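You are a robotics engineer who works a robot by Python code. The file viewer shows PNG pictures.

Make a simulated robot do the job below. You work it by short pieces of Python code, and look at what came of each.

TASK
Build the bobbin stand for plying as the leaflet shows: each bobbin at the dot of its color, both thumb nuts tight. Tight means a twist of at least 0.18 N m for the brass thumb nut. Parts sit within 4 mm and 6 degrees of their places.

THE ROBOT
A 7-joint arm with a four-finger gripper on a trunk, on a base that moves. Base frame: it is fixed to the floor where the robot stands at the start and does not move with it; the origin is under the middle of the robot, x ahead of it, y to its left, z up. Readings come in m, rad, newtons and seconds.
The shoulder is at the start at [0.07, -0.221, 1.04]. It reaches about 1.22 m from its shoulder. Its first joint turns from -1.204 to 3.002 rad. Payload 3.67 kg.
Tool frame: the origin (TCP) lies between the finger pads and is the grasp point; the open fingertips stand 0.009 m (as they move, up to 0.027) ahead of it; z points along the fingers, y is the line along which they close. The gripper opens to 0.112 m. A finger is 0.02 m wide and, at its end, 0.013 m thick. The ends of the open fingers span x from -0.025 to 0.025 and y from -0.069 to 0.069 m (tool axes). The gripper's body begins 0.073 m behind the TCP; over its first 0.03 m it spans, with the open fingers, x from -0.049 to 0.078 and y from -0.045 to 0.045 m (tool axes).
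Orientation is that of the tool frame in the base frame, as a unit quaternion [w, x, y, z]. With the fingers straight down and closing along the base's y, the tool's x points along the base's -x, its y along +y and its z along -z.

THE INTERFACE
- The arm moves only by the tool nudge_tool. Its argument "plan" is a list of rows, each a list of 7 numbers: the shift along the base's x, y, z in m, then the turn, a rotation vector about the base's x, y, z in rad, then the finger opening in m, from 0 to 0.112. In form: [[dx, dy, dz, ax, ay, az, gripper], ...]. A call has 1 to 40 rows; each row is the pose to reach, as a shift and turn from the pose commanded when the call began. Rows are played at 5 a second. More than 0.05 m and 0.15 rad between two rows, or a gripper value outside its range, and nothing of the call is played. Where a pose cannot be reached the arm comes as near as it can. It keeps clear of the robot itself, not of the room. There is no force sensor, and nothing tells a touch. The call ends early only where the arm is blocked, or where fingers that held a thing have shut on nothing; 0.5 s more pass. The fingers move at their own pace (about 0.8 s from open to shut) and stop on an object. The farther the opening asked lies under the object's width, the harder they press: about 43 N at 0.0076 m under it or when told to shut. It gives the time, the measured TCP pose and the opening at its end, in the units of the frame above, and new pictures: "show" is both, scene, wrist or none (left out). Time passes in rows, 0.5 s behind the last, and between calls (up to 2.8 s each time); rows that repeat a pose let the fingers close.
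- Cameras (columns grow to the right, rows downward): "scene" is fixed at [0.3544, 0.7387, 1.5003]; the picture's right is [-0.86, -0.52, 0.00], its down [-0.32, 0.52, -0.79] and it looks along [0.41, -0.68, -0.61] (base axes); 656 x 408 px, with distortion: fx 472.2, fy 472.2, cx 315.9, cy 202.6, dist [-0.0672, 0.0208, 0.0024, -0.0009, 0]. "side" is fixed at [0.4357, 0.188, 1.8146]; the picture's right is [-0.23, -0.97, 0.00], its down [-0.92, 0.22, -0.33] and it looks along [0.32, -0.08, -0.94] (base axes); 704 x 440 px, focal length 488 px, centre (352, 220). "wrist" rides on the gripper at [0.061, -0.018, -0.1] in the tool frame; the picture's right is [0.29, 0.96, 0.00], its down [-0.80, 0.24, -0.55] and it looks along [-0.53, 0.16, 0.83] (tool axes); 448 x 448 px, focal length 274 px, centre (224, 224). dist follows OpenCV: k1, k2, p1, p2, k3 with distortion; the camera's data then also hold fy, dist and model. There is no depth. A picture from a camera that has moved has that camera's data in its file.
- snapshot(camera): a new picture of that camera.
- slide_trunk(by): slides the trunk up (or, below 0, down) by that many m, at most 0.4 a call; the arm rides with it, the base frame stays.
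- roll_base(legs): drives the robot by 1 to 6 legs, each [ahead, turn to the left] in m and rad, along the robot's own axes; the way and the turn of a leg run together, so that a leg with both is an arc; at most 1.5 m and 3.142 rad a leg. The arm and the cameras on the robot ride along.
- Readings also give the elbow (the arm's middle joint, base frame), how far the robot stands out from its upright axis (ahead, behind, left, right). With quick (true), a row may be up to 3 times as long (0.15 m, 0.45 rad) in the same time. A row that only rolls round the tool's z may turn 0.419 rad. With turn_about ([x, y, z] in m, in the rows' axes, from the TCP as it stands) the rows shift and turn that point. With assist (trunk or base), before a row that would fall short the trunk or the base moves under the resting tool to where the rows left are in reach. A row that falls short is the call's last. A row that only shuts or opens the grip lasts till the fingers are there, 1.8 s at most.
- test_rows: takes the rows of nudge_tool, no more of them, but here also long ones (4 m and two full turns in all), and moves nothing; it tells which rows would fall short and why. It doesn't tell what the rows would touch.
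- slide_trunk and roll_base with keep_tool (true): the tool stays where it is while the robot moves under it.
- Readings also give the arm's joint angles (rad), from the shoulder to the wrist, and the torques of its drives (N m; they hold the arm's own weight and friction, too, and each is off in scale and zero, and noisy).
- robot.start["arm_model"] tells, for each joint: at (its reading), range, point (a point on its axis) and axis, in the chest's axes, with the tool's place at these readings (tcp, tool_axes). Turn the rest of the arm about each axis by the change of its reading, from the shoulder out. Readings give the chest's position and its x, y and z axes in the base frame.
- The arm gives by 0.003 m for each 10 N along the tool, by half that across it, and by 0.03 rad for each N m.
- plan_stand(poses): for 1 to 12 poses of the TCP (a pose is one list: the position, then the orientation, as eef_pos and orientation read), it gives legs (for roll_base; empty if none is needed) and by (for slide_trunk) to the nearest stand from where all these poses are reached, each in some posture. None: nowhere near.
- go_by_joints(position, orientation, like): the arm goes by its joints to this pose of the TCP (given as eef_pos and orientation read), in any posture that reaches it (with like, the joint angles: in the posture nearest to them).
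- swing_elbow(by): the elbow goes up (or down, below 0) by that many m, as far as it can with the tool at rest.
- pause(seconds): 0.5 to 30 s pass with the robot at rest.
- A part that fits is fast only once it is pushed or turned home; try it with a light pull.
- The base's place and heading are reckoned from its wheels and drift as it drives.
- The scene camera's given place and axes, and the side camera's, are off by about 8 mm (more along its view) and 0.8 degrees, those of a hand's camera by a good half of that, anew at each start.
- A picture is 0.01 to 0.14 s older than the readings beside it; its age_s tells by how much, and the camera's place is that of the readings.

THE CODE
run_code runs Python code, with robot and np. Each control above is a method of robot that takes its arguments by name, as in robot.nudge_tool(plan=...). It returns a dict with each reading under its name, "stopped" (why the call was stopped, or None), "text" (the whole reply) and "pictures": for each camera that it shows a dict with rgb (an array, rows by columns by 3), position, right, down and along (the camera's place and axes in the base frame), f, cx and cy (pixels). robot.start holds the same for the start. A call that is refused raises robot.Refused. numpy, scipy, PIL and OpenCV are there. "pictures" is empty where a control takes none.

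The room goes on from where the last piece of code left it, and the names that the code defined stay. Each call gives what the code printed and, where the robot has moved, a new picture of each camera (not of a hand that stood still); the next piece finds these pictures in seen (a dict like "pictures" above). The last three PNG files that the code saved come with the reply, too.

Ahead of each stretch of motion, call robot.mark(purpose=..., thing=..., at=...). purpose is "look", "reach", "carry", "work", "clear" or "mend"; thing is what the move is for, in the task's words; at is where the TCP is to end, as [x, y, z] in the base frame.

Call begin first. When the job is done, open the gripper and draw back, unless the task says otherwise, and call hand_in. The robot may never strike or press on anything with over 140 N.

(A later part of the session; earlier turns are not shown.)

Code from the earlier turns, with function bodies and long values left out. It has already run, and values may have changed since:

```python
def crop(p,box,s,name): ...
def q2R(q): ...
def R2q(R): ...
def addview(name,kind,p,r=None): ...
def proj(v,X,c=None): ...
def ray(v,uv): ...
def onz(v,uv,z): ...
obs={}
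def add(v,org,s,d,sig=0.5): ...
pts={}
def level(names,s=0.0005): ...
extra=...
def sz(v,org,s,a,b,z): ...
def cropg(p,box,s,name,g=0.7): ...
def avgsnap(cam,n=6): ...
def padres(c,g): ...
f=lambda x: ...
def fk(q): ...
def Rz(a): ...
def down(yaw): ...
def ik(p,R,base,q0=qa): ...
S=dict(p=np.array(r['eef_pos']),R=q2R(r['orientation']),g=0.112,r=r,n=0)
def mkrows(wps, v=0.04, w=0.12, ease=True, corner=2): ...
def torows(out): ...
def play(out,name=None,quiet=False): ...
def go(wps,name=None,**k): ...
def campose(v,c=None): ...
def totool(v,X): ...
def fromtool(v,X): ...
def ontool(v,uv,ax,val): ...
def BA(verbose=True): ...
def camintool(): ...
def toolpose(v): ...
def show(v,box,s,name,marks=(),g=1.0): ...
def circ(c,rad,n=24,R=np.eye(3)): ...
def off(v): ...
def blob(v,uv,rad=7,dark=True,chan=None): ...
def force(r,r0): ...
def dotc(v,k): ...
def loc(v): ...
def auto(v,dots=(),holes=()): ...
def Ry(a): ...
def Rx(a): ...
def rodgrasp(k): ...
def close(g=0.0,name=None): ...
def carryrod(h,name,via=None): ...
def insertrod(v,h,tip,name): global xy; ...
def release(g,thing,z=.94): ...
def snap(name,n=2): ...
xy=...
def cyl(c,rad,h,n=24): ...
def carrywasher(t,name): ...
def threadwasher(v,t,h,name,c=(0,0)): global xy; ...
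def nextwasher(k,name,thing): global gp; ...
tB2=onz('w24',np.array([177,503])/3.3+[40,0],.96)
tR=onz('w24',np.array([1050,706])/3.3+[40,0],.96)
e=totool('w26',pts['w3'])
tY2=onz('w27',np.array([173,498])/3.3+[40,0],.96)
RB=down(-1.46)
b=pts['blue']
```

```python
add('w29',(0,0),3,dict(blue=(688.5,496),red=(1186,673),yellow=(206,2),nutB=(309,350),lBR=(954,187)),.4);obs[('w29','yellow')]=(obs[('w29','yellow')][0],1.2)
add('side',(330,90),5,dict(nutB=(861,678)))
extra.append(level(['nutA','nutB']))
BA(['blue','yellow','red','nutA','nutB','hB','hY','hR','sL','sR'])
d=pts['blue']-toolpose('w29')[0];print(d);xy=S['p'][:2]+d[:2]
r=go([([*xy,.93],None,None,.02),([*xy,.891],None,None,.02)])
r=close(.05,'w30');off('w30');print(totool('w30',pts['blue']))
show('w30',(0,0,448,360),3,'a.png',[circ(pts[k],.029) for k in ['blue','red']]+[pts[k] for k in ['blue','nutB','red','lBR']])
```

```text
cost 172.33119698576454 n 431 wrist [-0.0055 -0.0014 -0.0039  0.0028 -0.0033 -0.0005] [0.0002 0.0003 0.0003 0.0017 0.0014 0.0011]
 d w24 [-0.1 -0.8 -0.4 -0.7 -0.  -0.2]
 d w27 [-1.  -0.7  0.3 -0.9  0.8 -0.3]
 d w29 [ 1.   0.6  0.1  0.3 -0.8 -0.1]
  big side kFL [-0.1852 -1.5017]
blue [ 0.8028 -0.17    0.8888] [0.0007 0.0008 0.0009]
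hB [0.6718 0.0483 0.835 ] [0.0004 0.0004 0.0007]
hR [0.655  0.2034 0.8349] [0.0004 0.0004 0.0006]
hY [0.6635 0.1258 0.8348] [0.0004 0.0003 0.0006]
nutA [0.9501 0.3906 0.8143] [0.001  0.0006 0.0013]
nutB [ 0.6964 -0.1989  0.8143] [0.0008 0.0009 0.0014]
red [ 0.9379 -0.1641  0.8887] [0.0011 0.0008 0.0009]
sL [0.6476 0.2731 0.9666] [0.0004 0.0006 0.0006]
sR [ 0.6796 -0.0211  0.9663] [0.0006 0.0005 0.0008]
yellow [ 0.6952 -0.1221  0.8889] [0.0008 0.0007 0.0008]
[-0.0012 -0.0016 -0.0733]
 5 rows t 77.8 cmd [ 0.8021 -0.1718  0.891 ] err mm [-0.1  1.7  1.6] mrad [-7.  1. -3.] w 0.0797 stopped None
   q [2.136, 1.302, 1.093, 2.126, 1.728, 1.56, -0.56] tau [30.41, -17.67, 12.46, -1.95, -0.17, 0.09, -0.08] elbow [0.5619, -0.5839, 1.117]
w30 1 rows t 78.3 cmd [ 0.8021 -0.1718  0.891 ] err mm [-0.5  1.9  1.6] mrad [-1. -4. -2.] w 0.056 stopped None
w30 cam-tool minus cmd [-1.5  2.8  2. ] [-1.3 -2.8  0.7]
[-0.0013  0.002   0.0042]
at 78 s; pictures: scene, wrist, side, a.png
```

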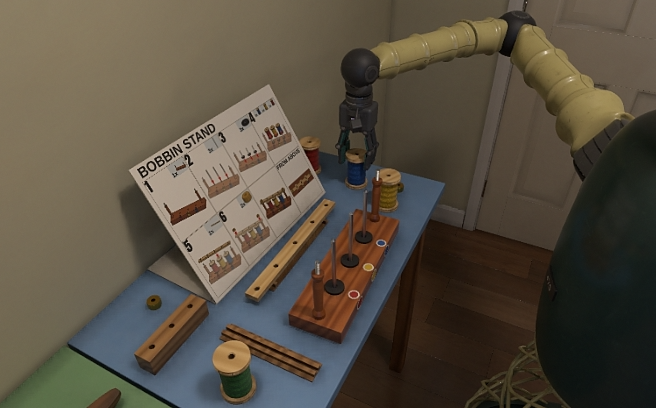

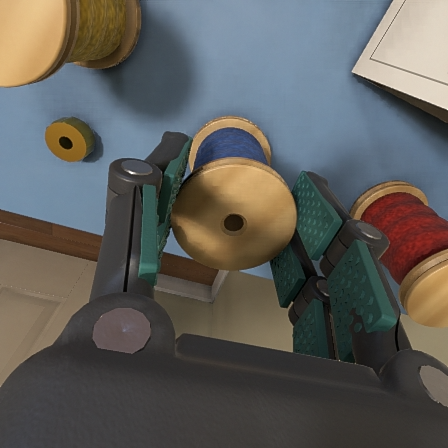

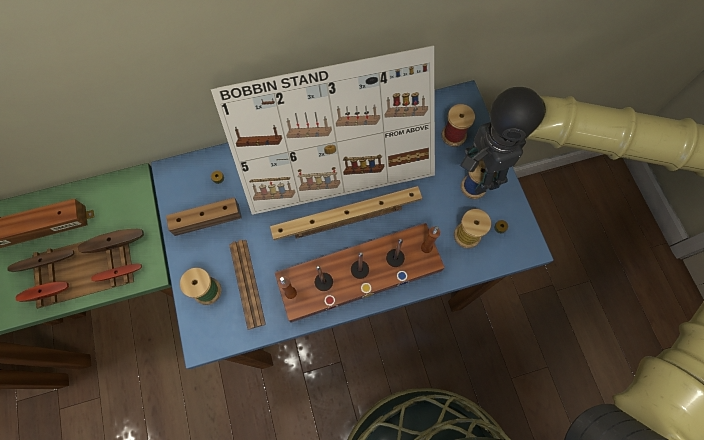

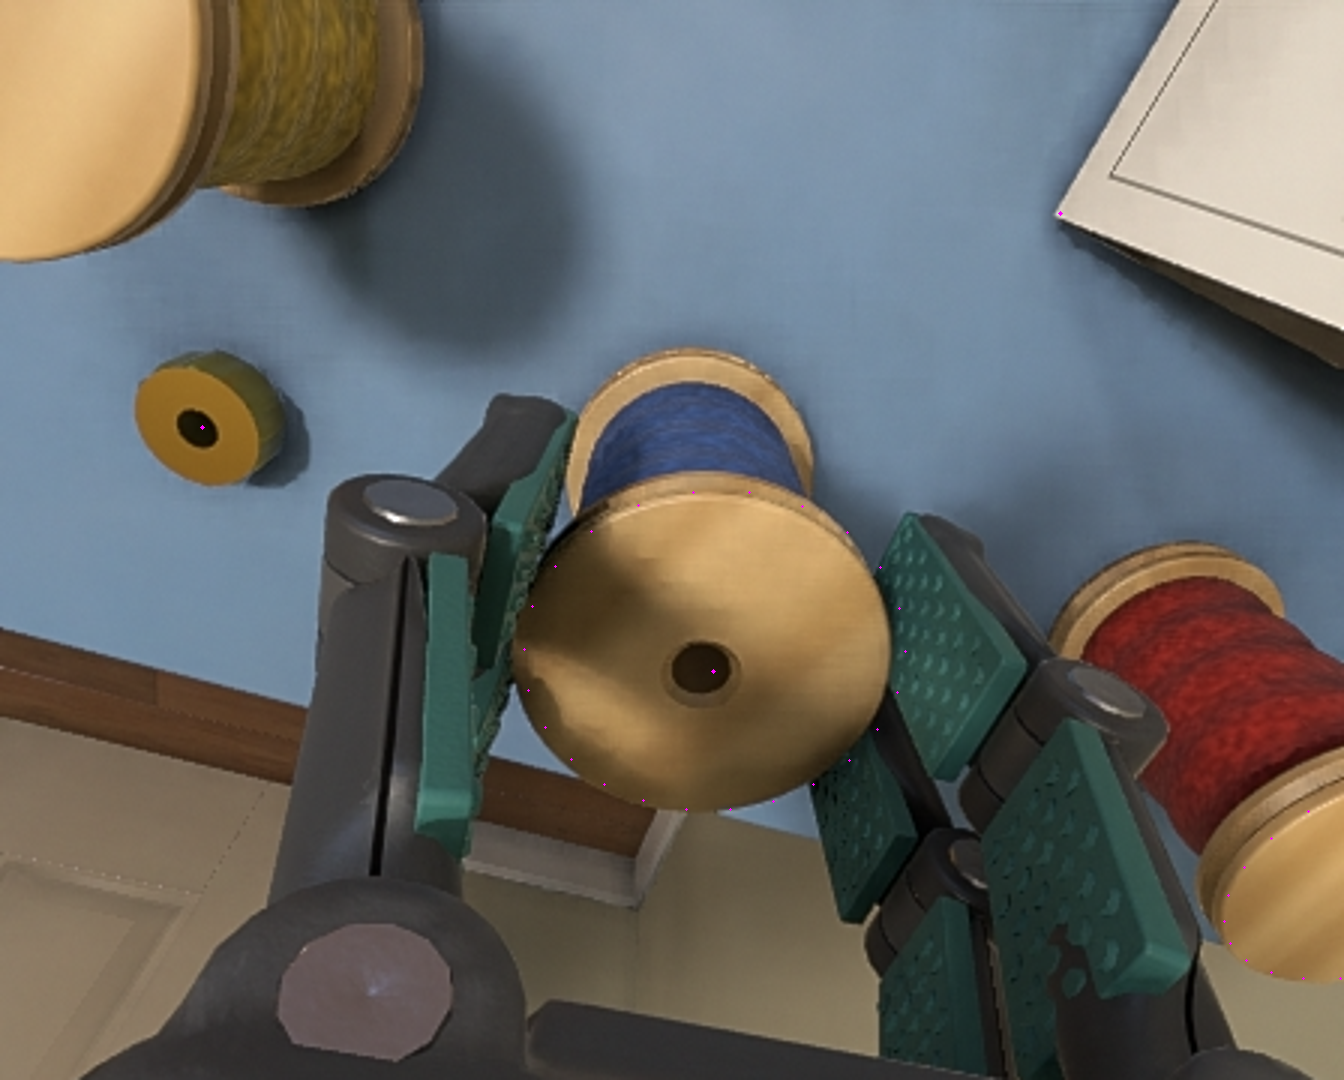

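```python
add('w30',(0,0),3,dict(nutB=(197,428),lBR=(1056,215)),.4)
robot.mark(purpose='carry',thing='blue bobbin onto the rod at the blue dot',at=[tB2[0],tB2[1],.927])
t=tB2+[.0005,-.001,0]
r=go([([*xy,.92],None,.047,.02),([xy[0]-.002,xy[1]+.005,1.0],None,None),([.775,-.11,1.085],None,None),([t[0]+.012,t[1]-.015,1.085],None,None),([t[0],t[1],1.066],None,None,.02)],'w31');off('w31')
show('w31',(0,0,448,360),3,'a.png',[pts[k] for k in ['dB','dY','cFR','cNR','b5','b4','b3','lBR','nutB','yellow']]+[tB2,tY2])
```

```text
w31 13 rows t 81.4 cmd [0.6727 0.0476 1.066 ] err mm [ 0.4  0.4 -0.4] mrad [-3. -0. -3.] w 0.0554 stopped None
   q [2.283, 0.869, 1.312, 2.175, 2.107, 1.573, -0.103] tau [37.48, -11.59, 11.3, -10.55, 0.04, -0.07, -0.25] elbow [0.6436, -0.4308, 1.2698]
w31 cam-tool minus cmd [-1.7  0.4  0.9] [-2.9  1.4  0.7]
at 81 s; pictures: scene, wrist, side, a.png
```

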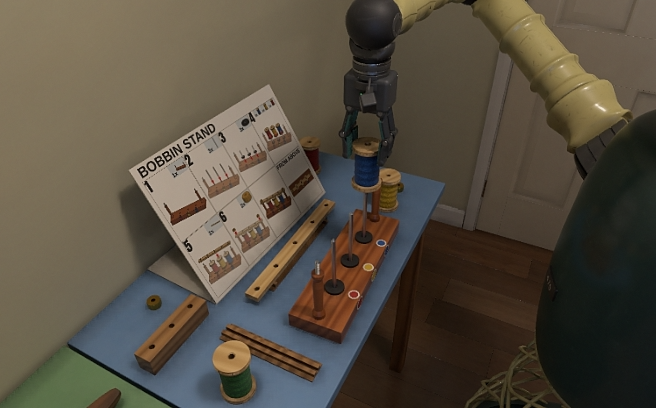

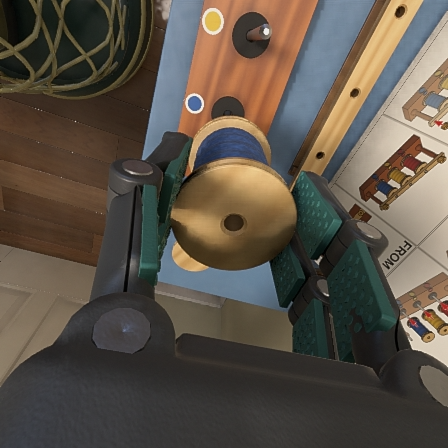

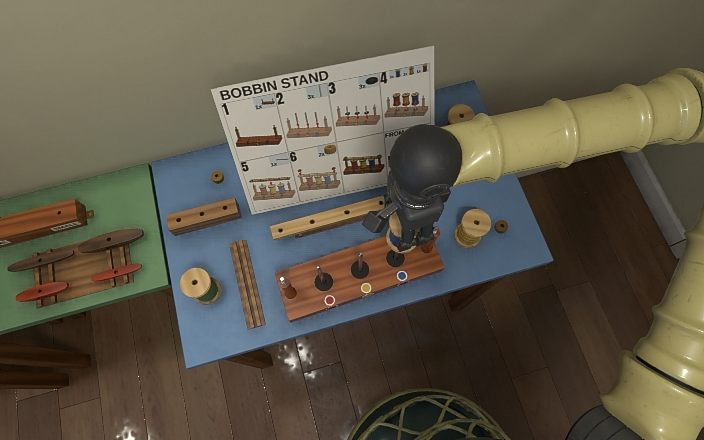

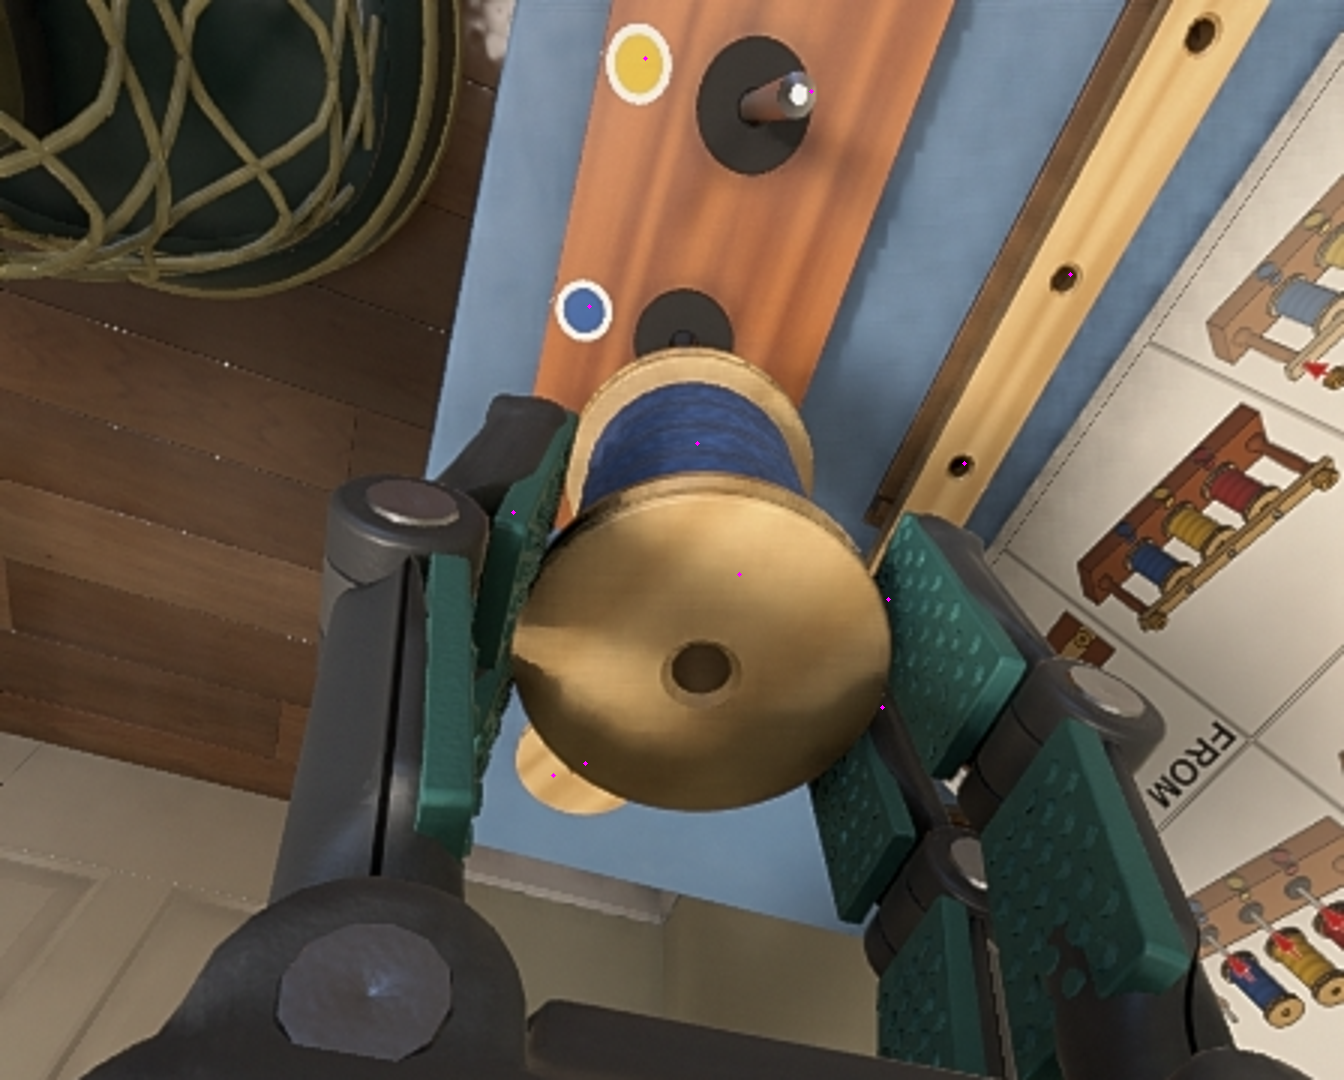

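```python
add('w31',(0,0),3,dict(b2=(1201,35),b3=(1065,277),b4=(961,466),tY2=(798,94)),.5);add('w27',(40,0),3.3,dict(tY2=(173,498)),.5)
auto('w31',['dB','dY']);BA(['tY2','hY','hB','nutB','red','yellow'])
tB2=onz('w24',np.array([177,503])/3.3+[40,0],pts['tY2'][2]);print(tB2,totool('w31',tB2))
print('top',ontool('w31',(701.5/3,674/3),2,.0042))
def flange(v,c,z0=.0835,z1=.089,rad=.029): return fromtool(v,np.vstack([circ([*c,z0],rad,60),circ([*c,z1],rad,60)]))
show('w31',(175,95,285,185),11,'a.png',[flange('w31',(0,0))])
addview('s31','scene',avgsnap('scene',4)[0])
show('s31',(340,130,395,245),10,'b.png',[tB2,pts['hB'],flange('w31',(0,0))[60:],fromtool('w31',[0,0,.0042])],.7)
```

```text
loc [ 0.9  1.6 -0.1  2.2 -1.  -0.7] {'b2': [0.2, -0.7], 'b3': [-0.4, 0.5], 'b4': [-0.7, 0.2], 'dB': [0.2, 0.0], 'dY': [0.2, -0.1]}
w31 cam-tool minus cmd [-0.8  2.   0.7] [-0.7  0.4  0. ]
cost 182.0755915390763 n 446 wrist [-0.0055 -0.0014 -0.0041  0.0036 -0.0034 -0.0003] [0.0002 0.0002 0.0003 0.0014 0.0013 0.0011]
 d w29 [ 0.7  0.3  0.2  0.1 -0.5 -0.2]
 d w30 [ 0.4  0.2 -0.2  0.1 -0.2  0.1]
 d w31 [ 1.   1.4 -0.2  1.1 -0.2 -1.5]
  big side kFL [-0.1863 -1.4965]
hB [0.6715 0.0482 0.8351] [0.0004 0.0003 0.0007]
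hY [0.6632 0.1257 0.8349] [0.0003 0.0003 0.0006]
nutB [ 0.6959 -0.199   0.8145] [0.0007 0.0008 0.0013]
red [ 0.9376 -0.1643  0.8888] [0.001  0.0008 0.0009]
tY2 [0.6628 0.1254 0.9613] [0.0005 0.0004 0.0011]
yellow [ 0.6949 -0.1222  0.889 ] [0.0007 0.0007 0.0008]
[0.6712 0.049  0.9613] [-0.0001 -0.0007  0.1053]
top [-0.0023  0.0004  0.0042]
at 81 s; pictures: a.png, b.png
```

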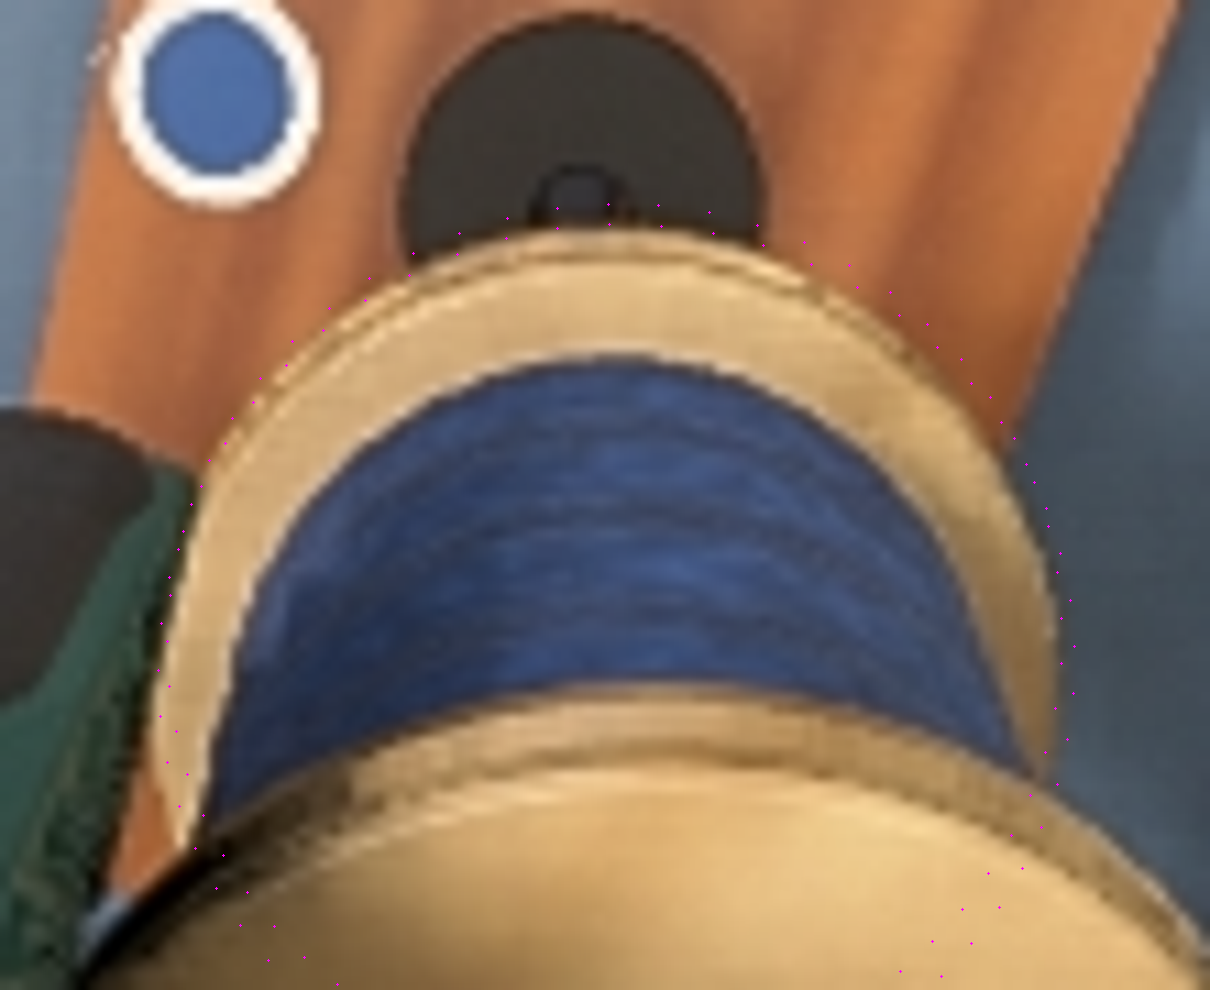

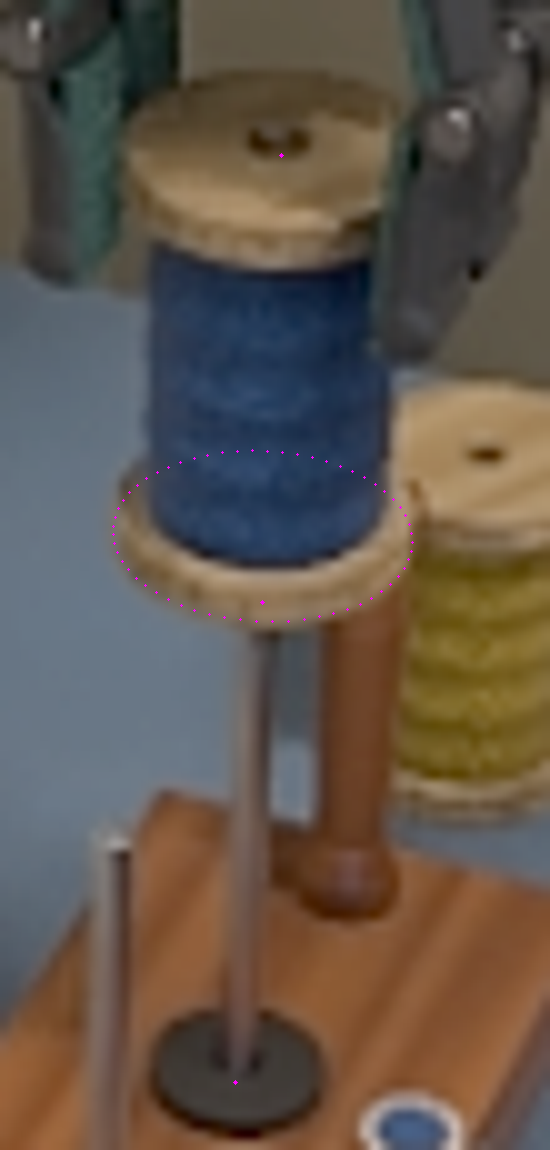

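```python
def threadbobbin(v,t,h,c,name):
    global xy
    d=t-fromtool(v,[*c,.09]);print(d);xy0=S['p'][:2]+d[:2];xy=xy0+(h-t)[:2]*.7;r0=S['r']
    r=go([([*xy0,1.054],None,None,.007),([*xy0,1.038],None,None,.005)])
    print(force(r,r0))
    if r['eef_pos'][2]-1.038>.004: print('resisting');return r
    r=go([([*xy,.935],None,None,.022),([*xy,.9245],None,None,.005)],name);off(name);print(force(r,r0));return r
r=threadbobbin('w31',tB2,pts['hB'],(-.0017,-.0002),'w32')
show('w32',(0,0,448,360),3,'a.png',[pts[k] for k in ['dB','dY','sR','tY2']]+[tB2,circ([*pts['hB'][:2],.926],.029)])
```

```text
[-0.0006  0.0015 -0.0153]
 6 rows t 82.9 cmd [0.672  0.0491 1.038 ] err mm [1.4 0.4 1.2] mrad [-3. -0. -3.] w 0.0554 stopped None
   q [2.26, 0.873, 1.288, 2.203, 2.07, 1.536, -0.091] tau [34.72, -10.21, 11.63, -9.15, 0.0, 0.02, 0.01] elbow [0.6469, -0.4289, 1.2613]
[1.3474 0.504  1.4026]
w32 8 rows t 84.8 cmd [0.6723 0.0485 0.9245] err mm [-0.7  0.6  8.4] mrad [ 0. -3. -3.] w 0.0554 stopped None
   q [2.14, 0.881, 1.199, 2.286, 1.89, 1.408, -0.037] tau [27.03, -10.16, 6.02, -1.93, -0.34, -0.68, -0.11] elbow [0.6708, -0.4257, 1.2226]
w32 cam-tool minus cmd [-2.9  0.8  9.1] [-1.6 -1.6 -0.1]
[ 6.7278 -2.1805 20.6332]
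at 85 s; pictures: scene, wrist, side, a.png
```

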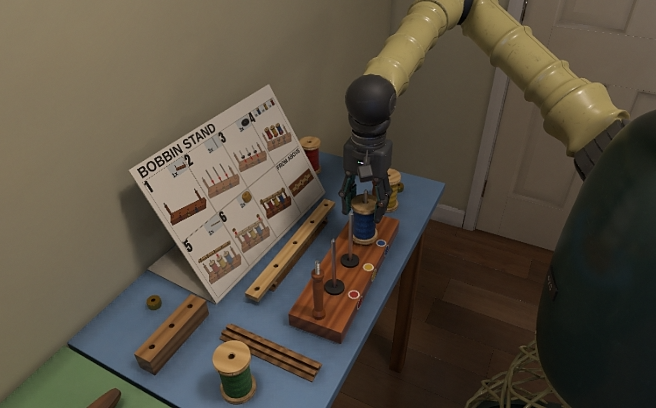

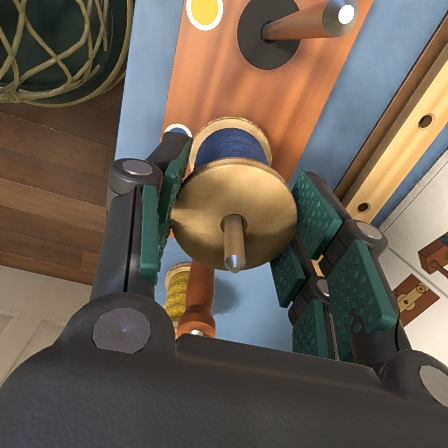

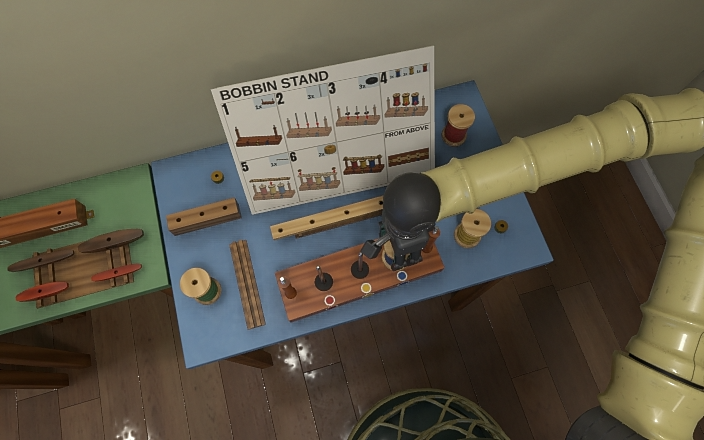

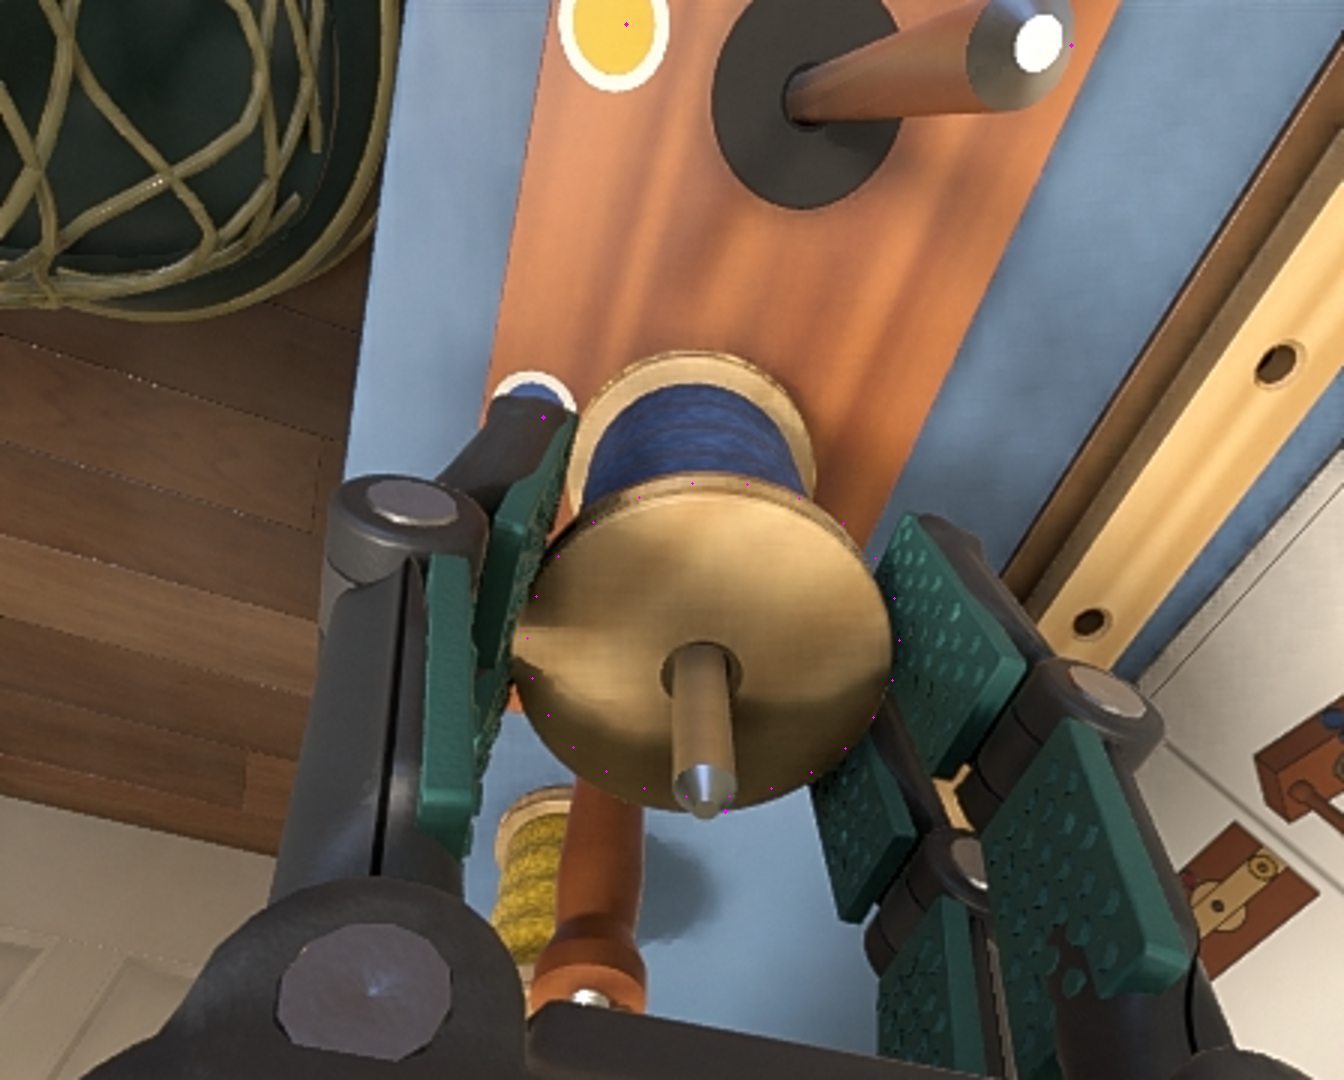

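```python
add('w32',(0,0),3,dict(b3=(1280,364),b4=(1092,624),tY2=(1038,43)),.5)
add('w32',(0,0),3,dict(wY=(806,94)),.7);add('w31',(0,0),3,dict(wY=(754,107)),.7);add('w27',(40,0),3.3,dict(wY=(353,353)),.7)
add('w2',(60,20),3.5,dict(kb=(395,503),kb2=(767,587)));add('w11',(130,20),3.5,dict(kb=(64,190),kb2=(679,340)));add('w19',(100,0),3,dict(kb=(218,801),kNR=(193,924)));add('w4',(130,20),4,dict(kb=(330,281)))
add('w23',(0,0),1,dict(cFL=(84,191.5)),.7);add('w23',(100,0),3,dict(w3=(538,226),w2=(402,611)))
BA(['kb','kb2','wY','hY','tY2','blue','b3','nutB']);off('w32');off('w30')
print(ontool('w32',(704/3,808/3),1,0),fromtool('w32',ontool('w32',(704/3,808/3),1,0)),onz('w32',(704/3,808/3),.961))
show('w25',(50,95,150,190),10,'a.png',[circ([*pts['hB'][:2],.835],.01875),circ([*pts['hB'][:2],.84],.01875)],.55)
addview('s32','scene',avgsnap('scene',4)[0])
show('s32',(335,185,395,275),12,'b.png',[circ([*pts['hB'][:2],.84],.029)],.7)
```

```text
cost 203.3408181974548 n 469 wrist [-0.0053 -0.0014 -0.0041  0.0037 -0.0038 -0.0002] [0.0002 0.0002 0.0003 0.0014 0.0012 0.001 ]
 d w31 [ 0.7  1.3 -0.2  1.4 -0.4 -1.3]
 d w32 [ 1.7  0.6 -0.2  0.1  1.  -1.1]
 d w23 [-0.1 -0.5 -0.3 -0.3  0.   0.7]
  big side kFL [-0.1749 -1.4981]
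b3 [0.7965 0.1237 0.8246] [0.0006 0.0004 0.0008]
blue [ 0.8023 -0.1702  0.8889] [0.0006 0.0007 0.0009]
hY [0.6631 0.1257 0.8349] [0.0003 0.0003 0.0006]
kb [0.8433 0.3526 0.7989] [0.0006 0.0005 0.001 ]
kb2 [0.8329 0.4994 0.8023] [0.0008 0.0012 0.0028]
nutB [ 0.6958 -0.199   0.8145] [0.0007 0.0008 0.0013]
tY2 [0.6626 0.1253 0.9609] [0.0005 0.0003 0.001 ]
wY [0.6624 0.1255 0.8411] [0.0006 0.0004 0.0025]
w32 cam-tool minus cmd [-1.2  1.4  8.9] [-1.6 -0.6 -1.2]
w30 cam-tool minus cmd [-1.2  3.   1.8] [-1.3 -3.   0.8]
[-0.0027  0.     -0.0255] [0.6713 0.0473 0.9589] [0.6705 0.0491 0.961 ]
at 85 s; pictures: a.png, b.png
```

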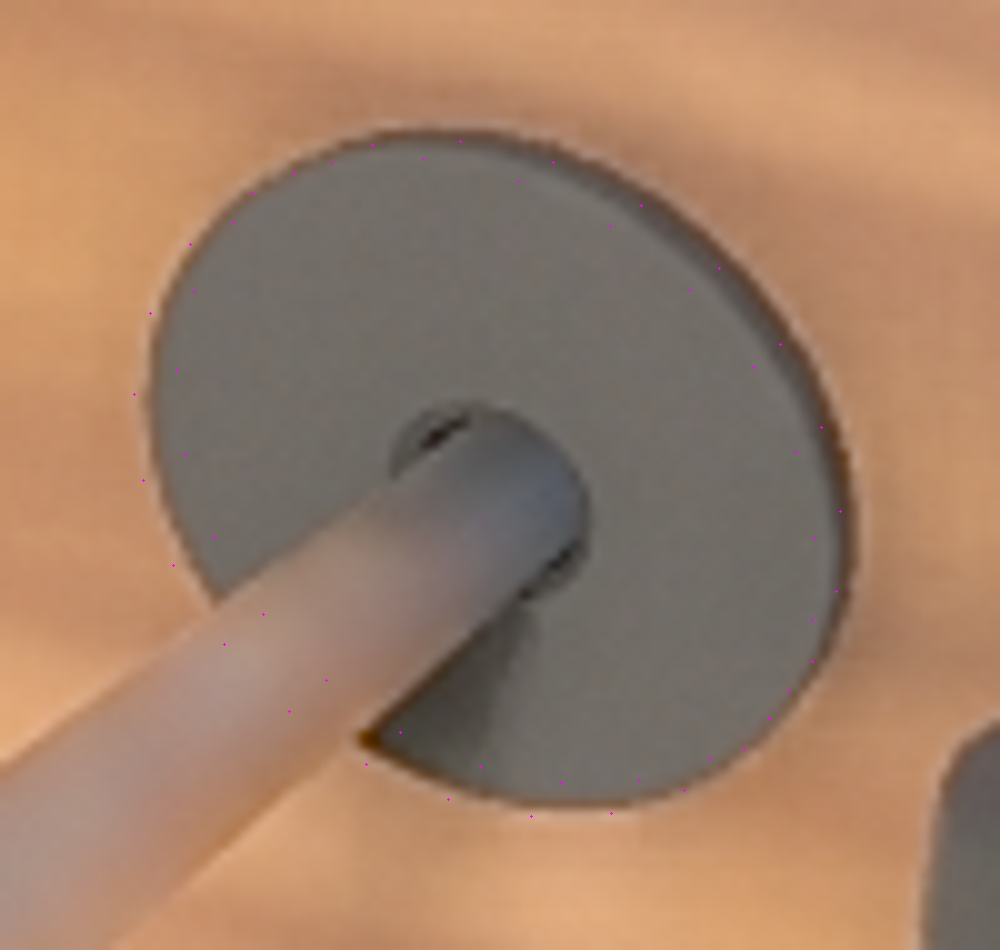

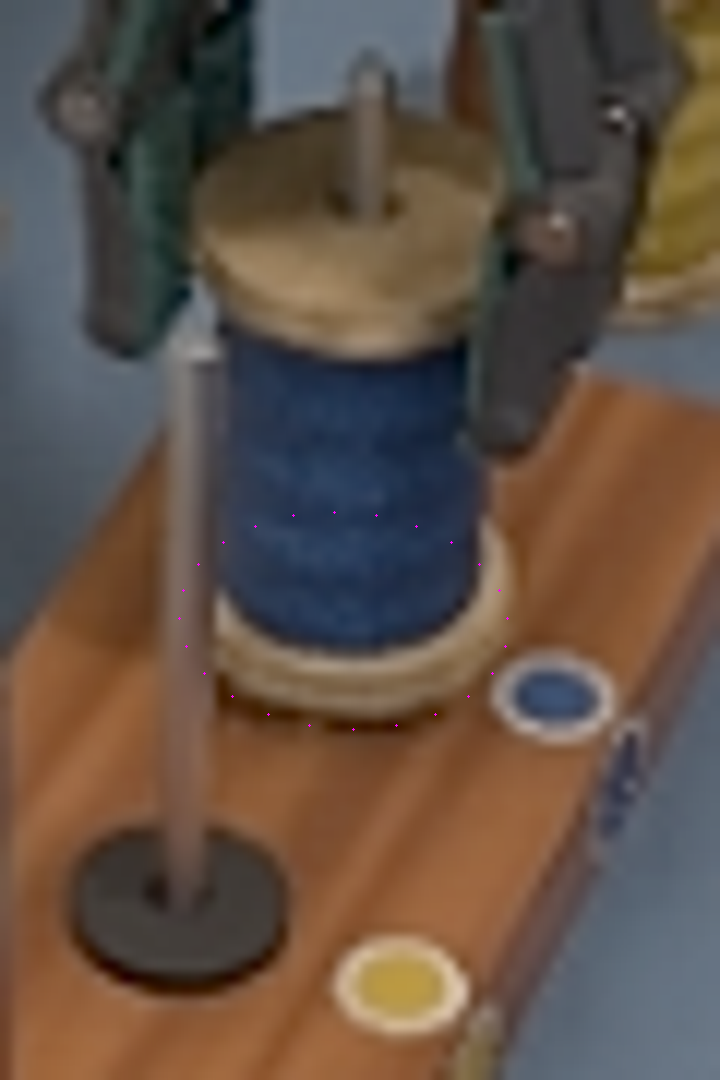

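```python
def nextbobbin(k,yaw,name,via=None):
    global xy
    release(.078,'bobbin on its rod',.931)
    b=pts[k]+[0,-.002,0];R=down(yaw)
    robot.mark(purpose='reach',thing=k+' bobbin',at=[b[0],b[1],.892])
    r=go([([*xy,.995],None,None,.03),([xy[0]+.003,xy[1]-.02,1.015],None,None)]+(via or [])+[([b[0]-.003,b[1]+.012,1.012],R,.08),([b[0],b[1],.975],None,None),([b[0],b[1],.935],None,None,.025)],name,w=.135);off(name)
    print(totool(name,pts[k]))
    show(name,(0,0,448,360),3,'a.png',[circ(pts[k],.029)]+[pts[j] for j in [k,'nutB','lBR']])
nextbobbin('yellow',-.9,'w33')
```

```text
2 rows t 85.6 cmd [0.6723 0.0485 0.932 ] err mm [0.2 0.2 0.5] mrad [ 0. -3. -3.] w 0.0784 stopped None
w33 11 rows t 88.2 cmd [ 0.6947 -0.1242  0.935 ] err mm [-1.4 -0.7  0.8] mrad [ 3.  5. -2.] w 0.0784 stopped None
   q [2.154, 1.3, 1.22, 2.347, 1.831, 1.62, -0.883] tau [26.68, -15.74, 11.95, -3.76, -0.15, -0.04, -0.33] elbow [0.5556, -0.5843, 1.1243]
w33 cam-tool minus cmd [-1.6 -0.2  0.9] [0.1 3.9 3.2]
[0.0006 0.0027 0.0469]
at 88 s; pictures: scene, wrist, side, a.png
```

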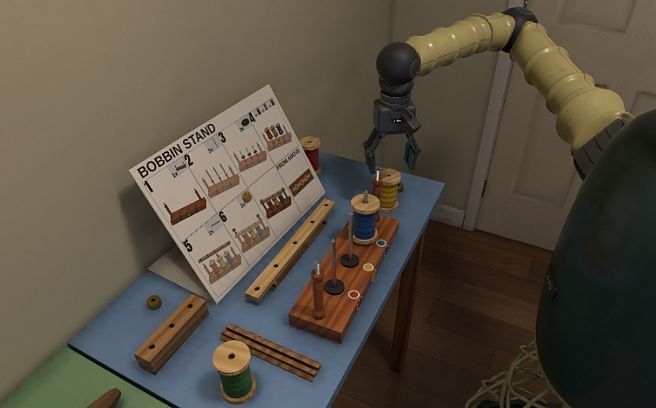

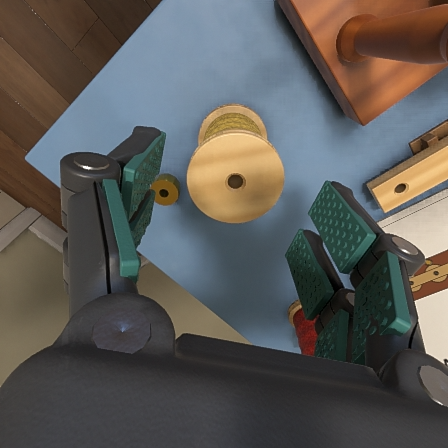

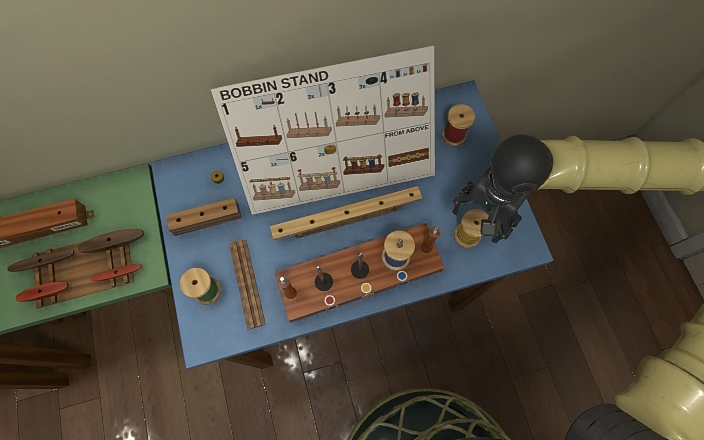

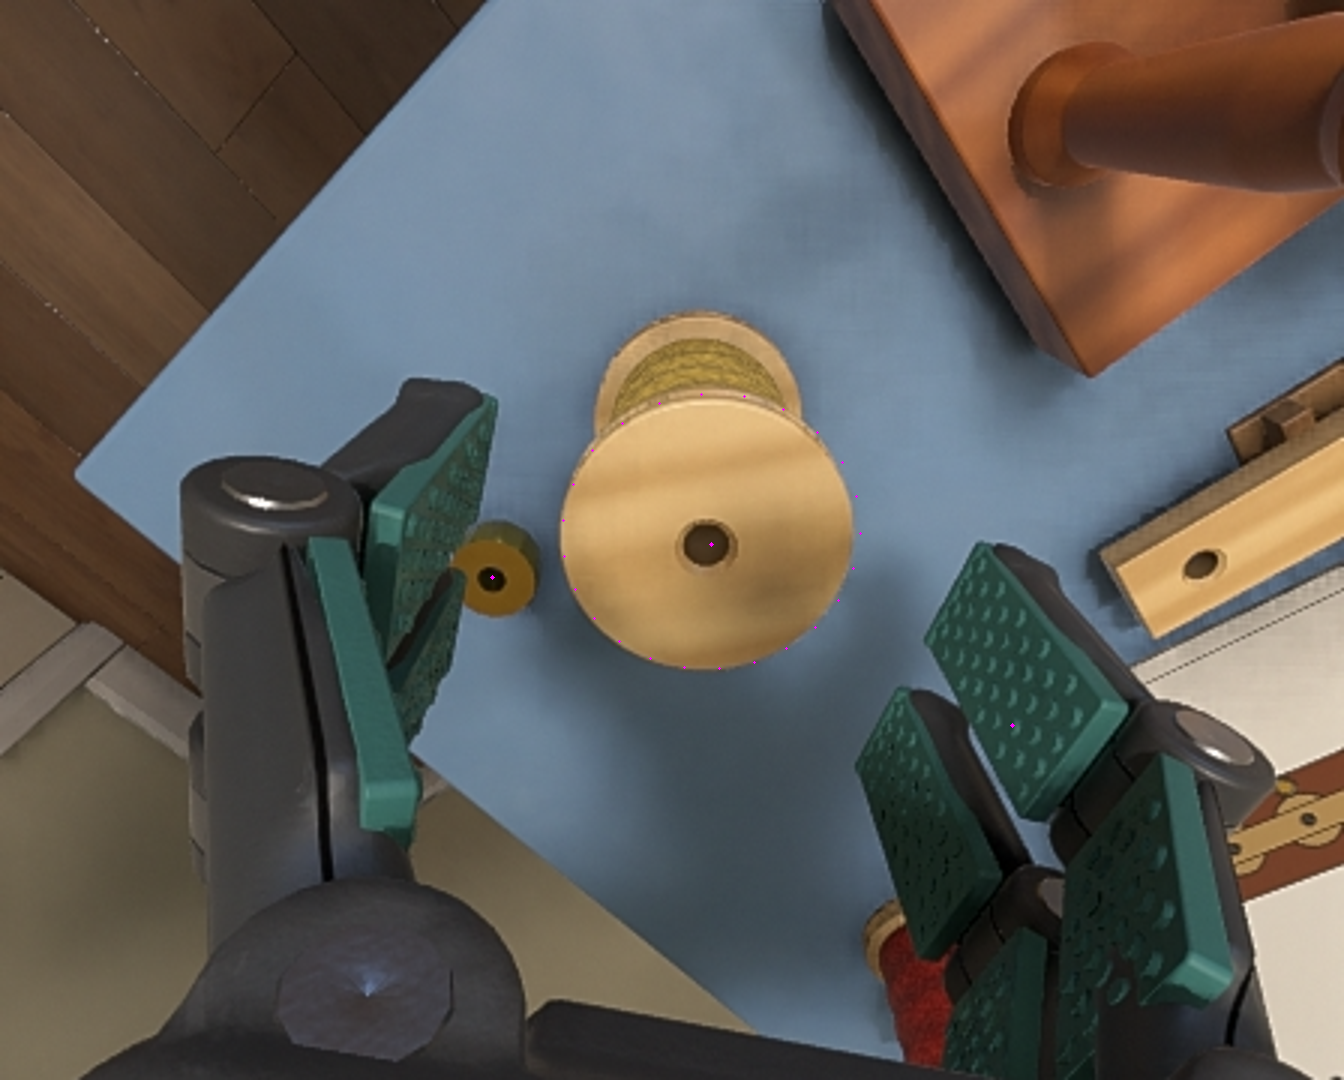

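```python
add('w33',(0,0),3,dict(yellow=(707,546),nutB=(491,579),cFR=(1090,378),b5=(1203,567)),.4)
def gripbobbin(v,uv):
    global xy
    d=onz(v,uv,.8889)-toolpose(v)[0];print(d);xy=S['p'][:2]+d[:2]
    go([([*xy,.92],None,None,.015),([*xy,.891],None,None,.02)]);return close(.047)
r=gripbobbin('w33',(707/3,546/3))
t=pts['tY2']+[.0005,-.0007,0]
robot.mark(purpose='carry',thing='yellow bobbin onto the rod at the yellow dot',at=[t[0],t[1],.932])
r=go([([*xy,.92],None,None,.02),([xy[0],xy[1]+.005,1.06],down(-1.1),None),([.69,-.08,1.092],down(-1.2),None),([t[0]+.002,t[1]-.018,1.088],RB,None),([t[0],t[1],1.068],None,None,.02)],'w34')
auto('w34',['dR','dY'],['b1','b2','b3']);print(totool('w34',pts['tY2']))
show('w34',(160,0,448,280),4,'a.png',[flange('w34',(0,0),.086,.091),pts['tY2'],tR,fromtool('w34',[0,0,.004])])
```

```text
[ 0.0015  0.0014 -0.047 ]
 4 rows t 89.3 cmd [ 0.6962 -0.1229  0.891 ] err mm [-0.4  2.1  0.1] mrad [ 2.  4. -2.] w 0.0784 stopped None
   q [2.103, 1.302, 1.168, 2.361, 1.749, 1.555, -0.88] tau [27.39, -14.38, 10.39, -2.36, -0.03, -0.03, -0.33] elbow [0.5587, -0.5865, 1.1152]
 1 rows t 90.4 cmd [ 0.6962 -0.1229  0.891 ] err mm [-0.1  1.  -0.2] mrad [ 1.  6. -2.] w 0.0563 stopped None
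w34 14 rows t 93.8 cmd [0.6631 0.1246 1.068 ] err mm [ 0.5 -0.2  0.9] mrad [ 4. -1. -3.] w 0.0563 stopped None
   q [2.276, 0.71, 1.314, 2.107, 2.131, 1.501, -0.04] tau [38.98, -6.78, 10.6, -9.05, 0.15, 0.22, -0.03] elbow [0.6636, -0.3549, 1.2997]
 loc [ 1.8 -0.2 -0.1 -0.5 -2.  -2.4] {'dR': [0.2, -0.1], 'dY': [0.1, 0.0], 'b1': [-0.2, -0.1], 'b2': [0.2, 0.3], 'b3': [-0.3, 0.1]}
w34 cam-tool minus cmd [-1.1  0.6  0.7] [ 3.  -1.   1.2]
[-0.0003  0.0004  0.1078]
at 94 s; pictures: scene, wrist, side, a.png
```

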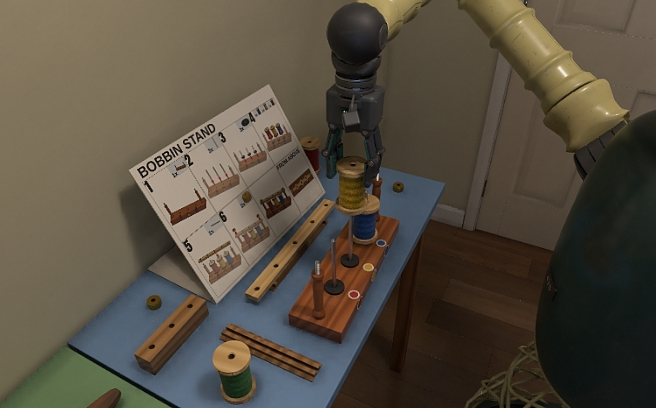

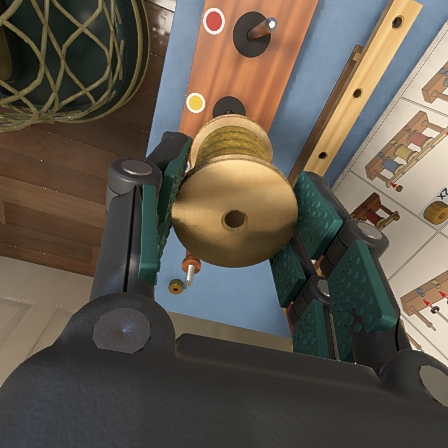

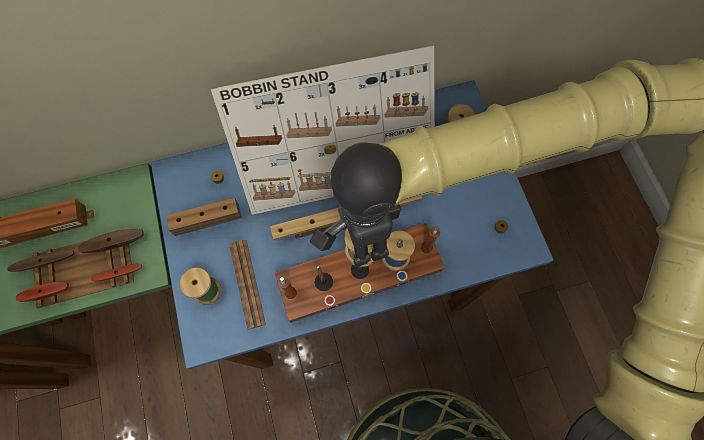

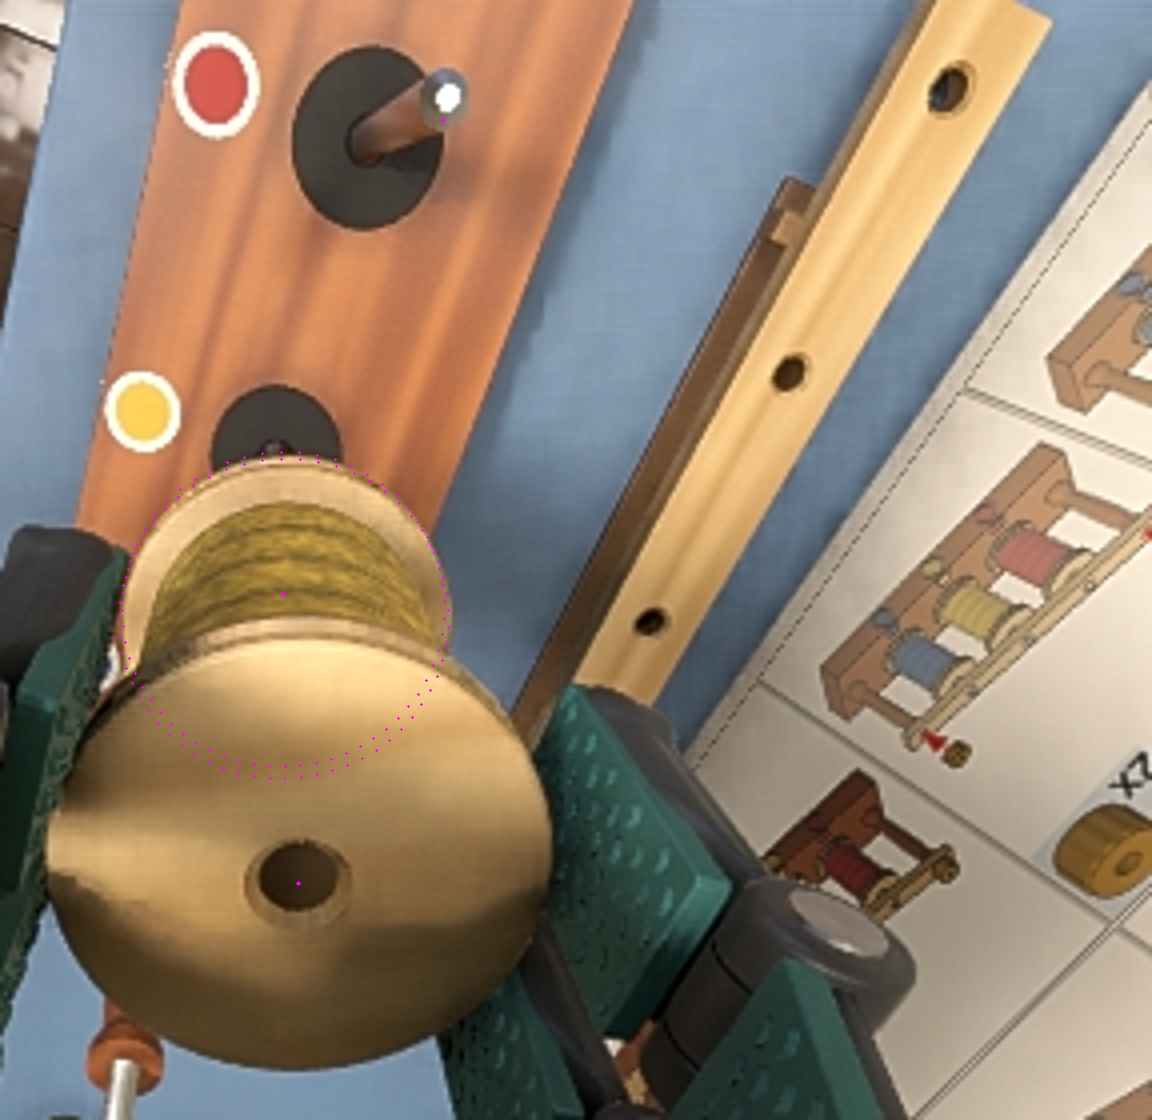

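```python
add('w34',(160,0),4,dict(tR2=(448,97)),.4)
def threadbobbin(v,t,h,c,name):
    global xy
    d=t-fromtool(v,[*c,.09]);print(d);xy0=S['p'][:2]+d[:2];xy=xy0+(h-t)[:2];r0=S['r']
    r=go([([*xy0,1.057],None,None,.007),([*xy0,1.041],None,None,.005)])
    print(force(r,r0))
    if r['eef_pos'][2]-1.041>.004: print('resisting');return r
    r=go([([*xy,.94],None,None,.022),([*xy,.929],None,None,.005)],name);off(name);print(force(r,r0));return r
r=threadbobbin('w34',pts['tY2'],pts['hY'],(-.0003,-.0002),'w35')
print(onz('w34',obs[('w34','tR2')][0],.9607))
show('w35',(0,0,448,360),3,'a.png',[pts[k] for k in ['dR','dY','tY2']]+[circ([*pts['hY'][:2],.929],.029)])
```

```text
[ 0.0006  0.0002 -0.0178]
 6 rows t 95.3 cmd [0.6638 0.1248 1.041 ] err mm [0.  1.2 0.3] mrad [ 1. -1. -3.] w 0.0563 stopped None
   q [2.251, 0.71, 1.29, 2.129, 2.094, 1.466, -0.03] tau [39.09, -6.26, 11.8, -7.54, 0.05, 0.29, -0.01] elbow [0.6677, -0.3556, 1.2959]
[ 1.9129  0.4898 -0.1024]
w35 8 rows t 97.1 cmd [0.6642 0.1252 0.929 ] err mm [1.4 1.3 4.7] mrad [ 3.  0. -3.] w 0.0563 stopped None
   q [2.133, 0.707, 1.203, 2.21, 1.925, 1.339, 0.037] tau [34.42, -6.99, 8.77, -5.11, -0.17, 0.01, -0.05] elbow [0.7011, -0.3447, 1.2497]
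w35 cam-tool minus cmd [-2.6  0.3  6. ] [2.8 1.1 0. ]
[ 3.0411 -0.5977  8.4025]
[0.655  0.2065 0.9607]
at 97 s; pictures: scene, wrist, side, a.png
```

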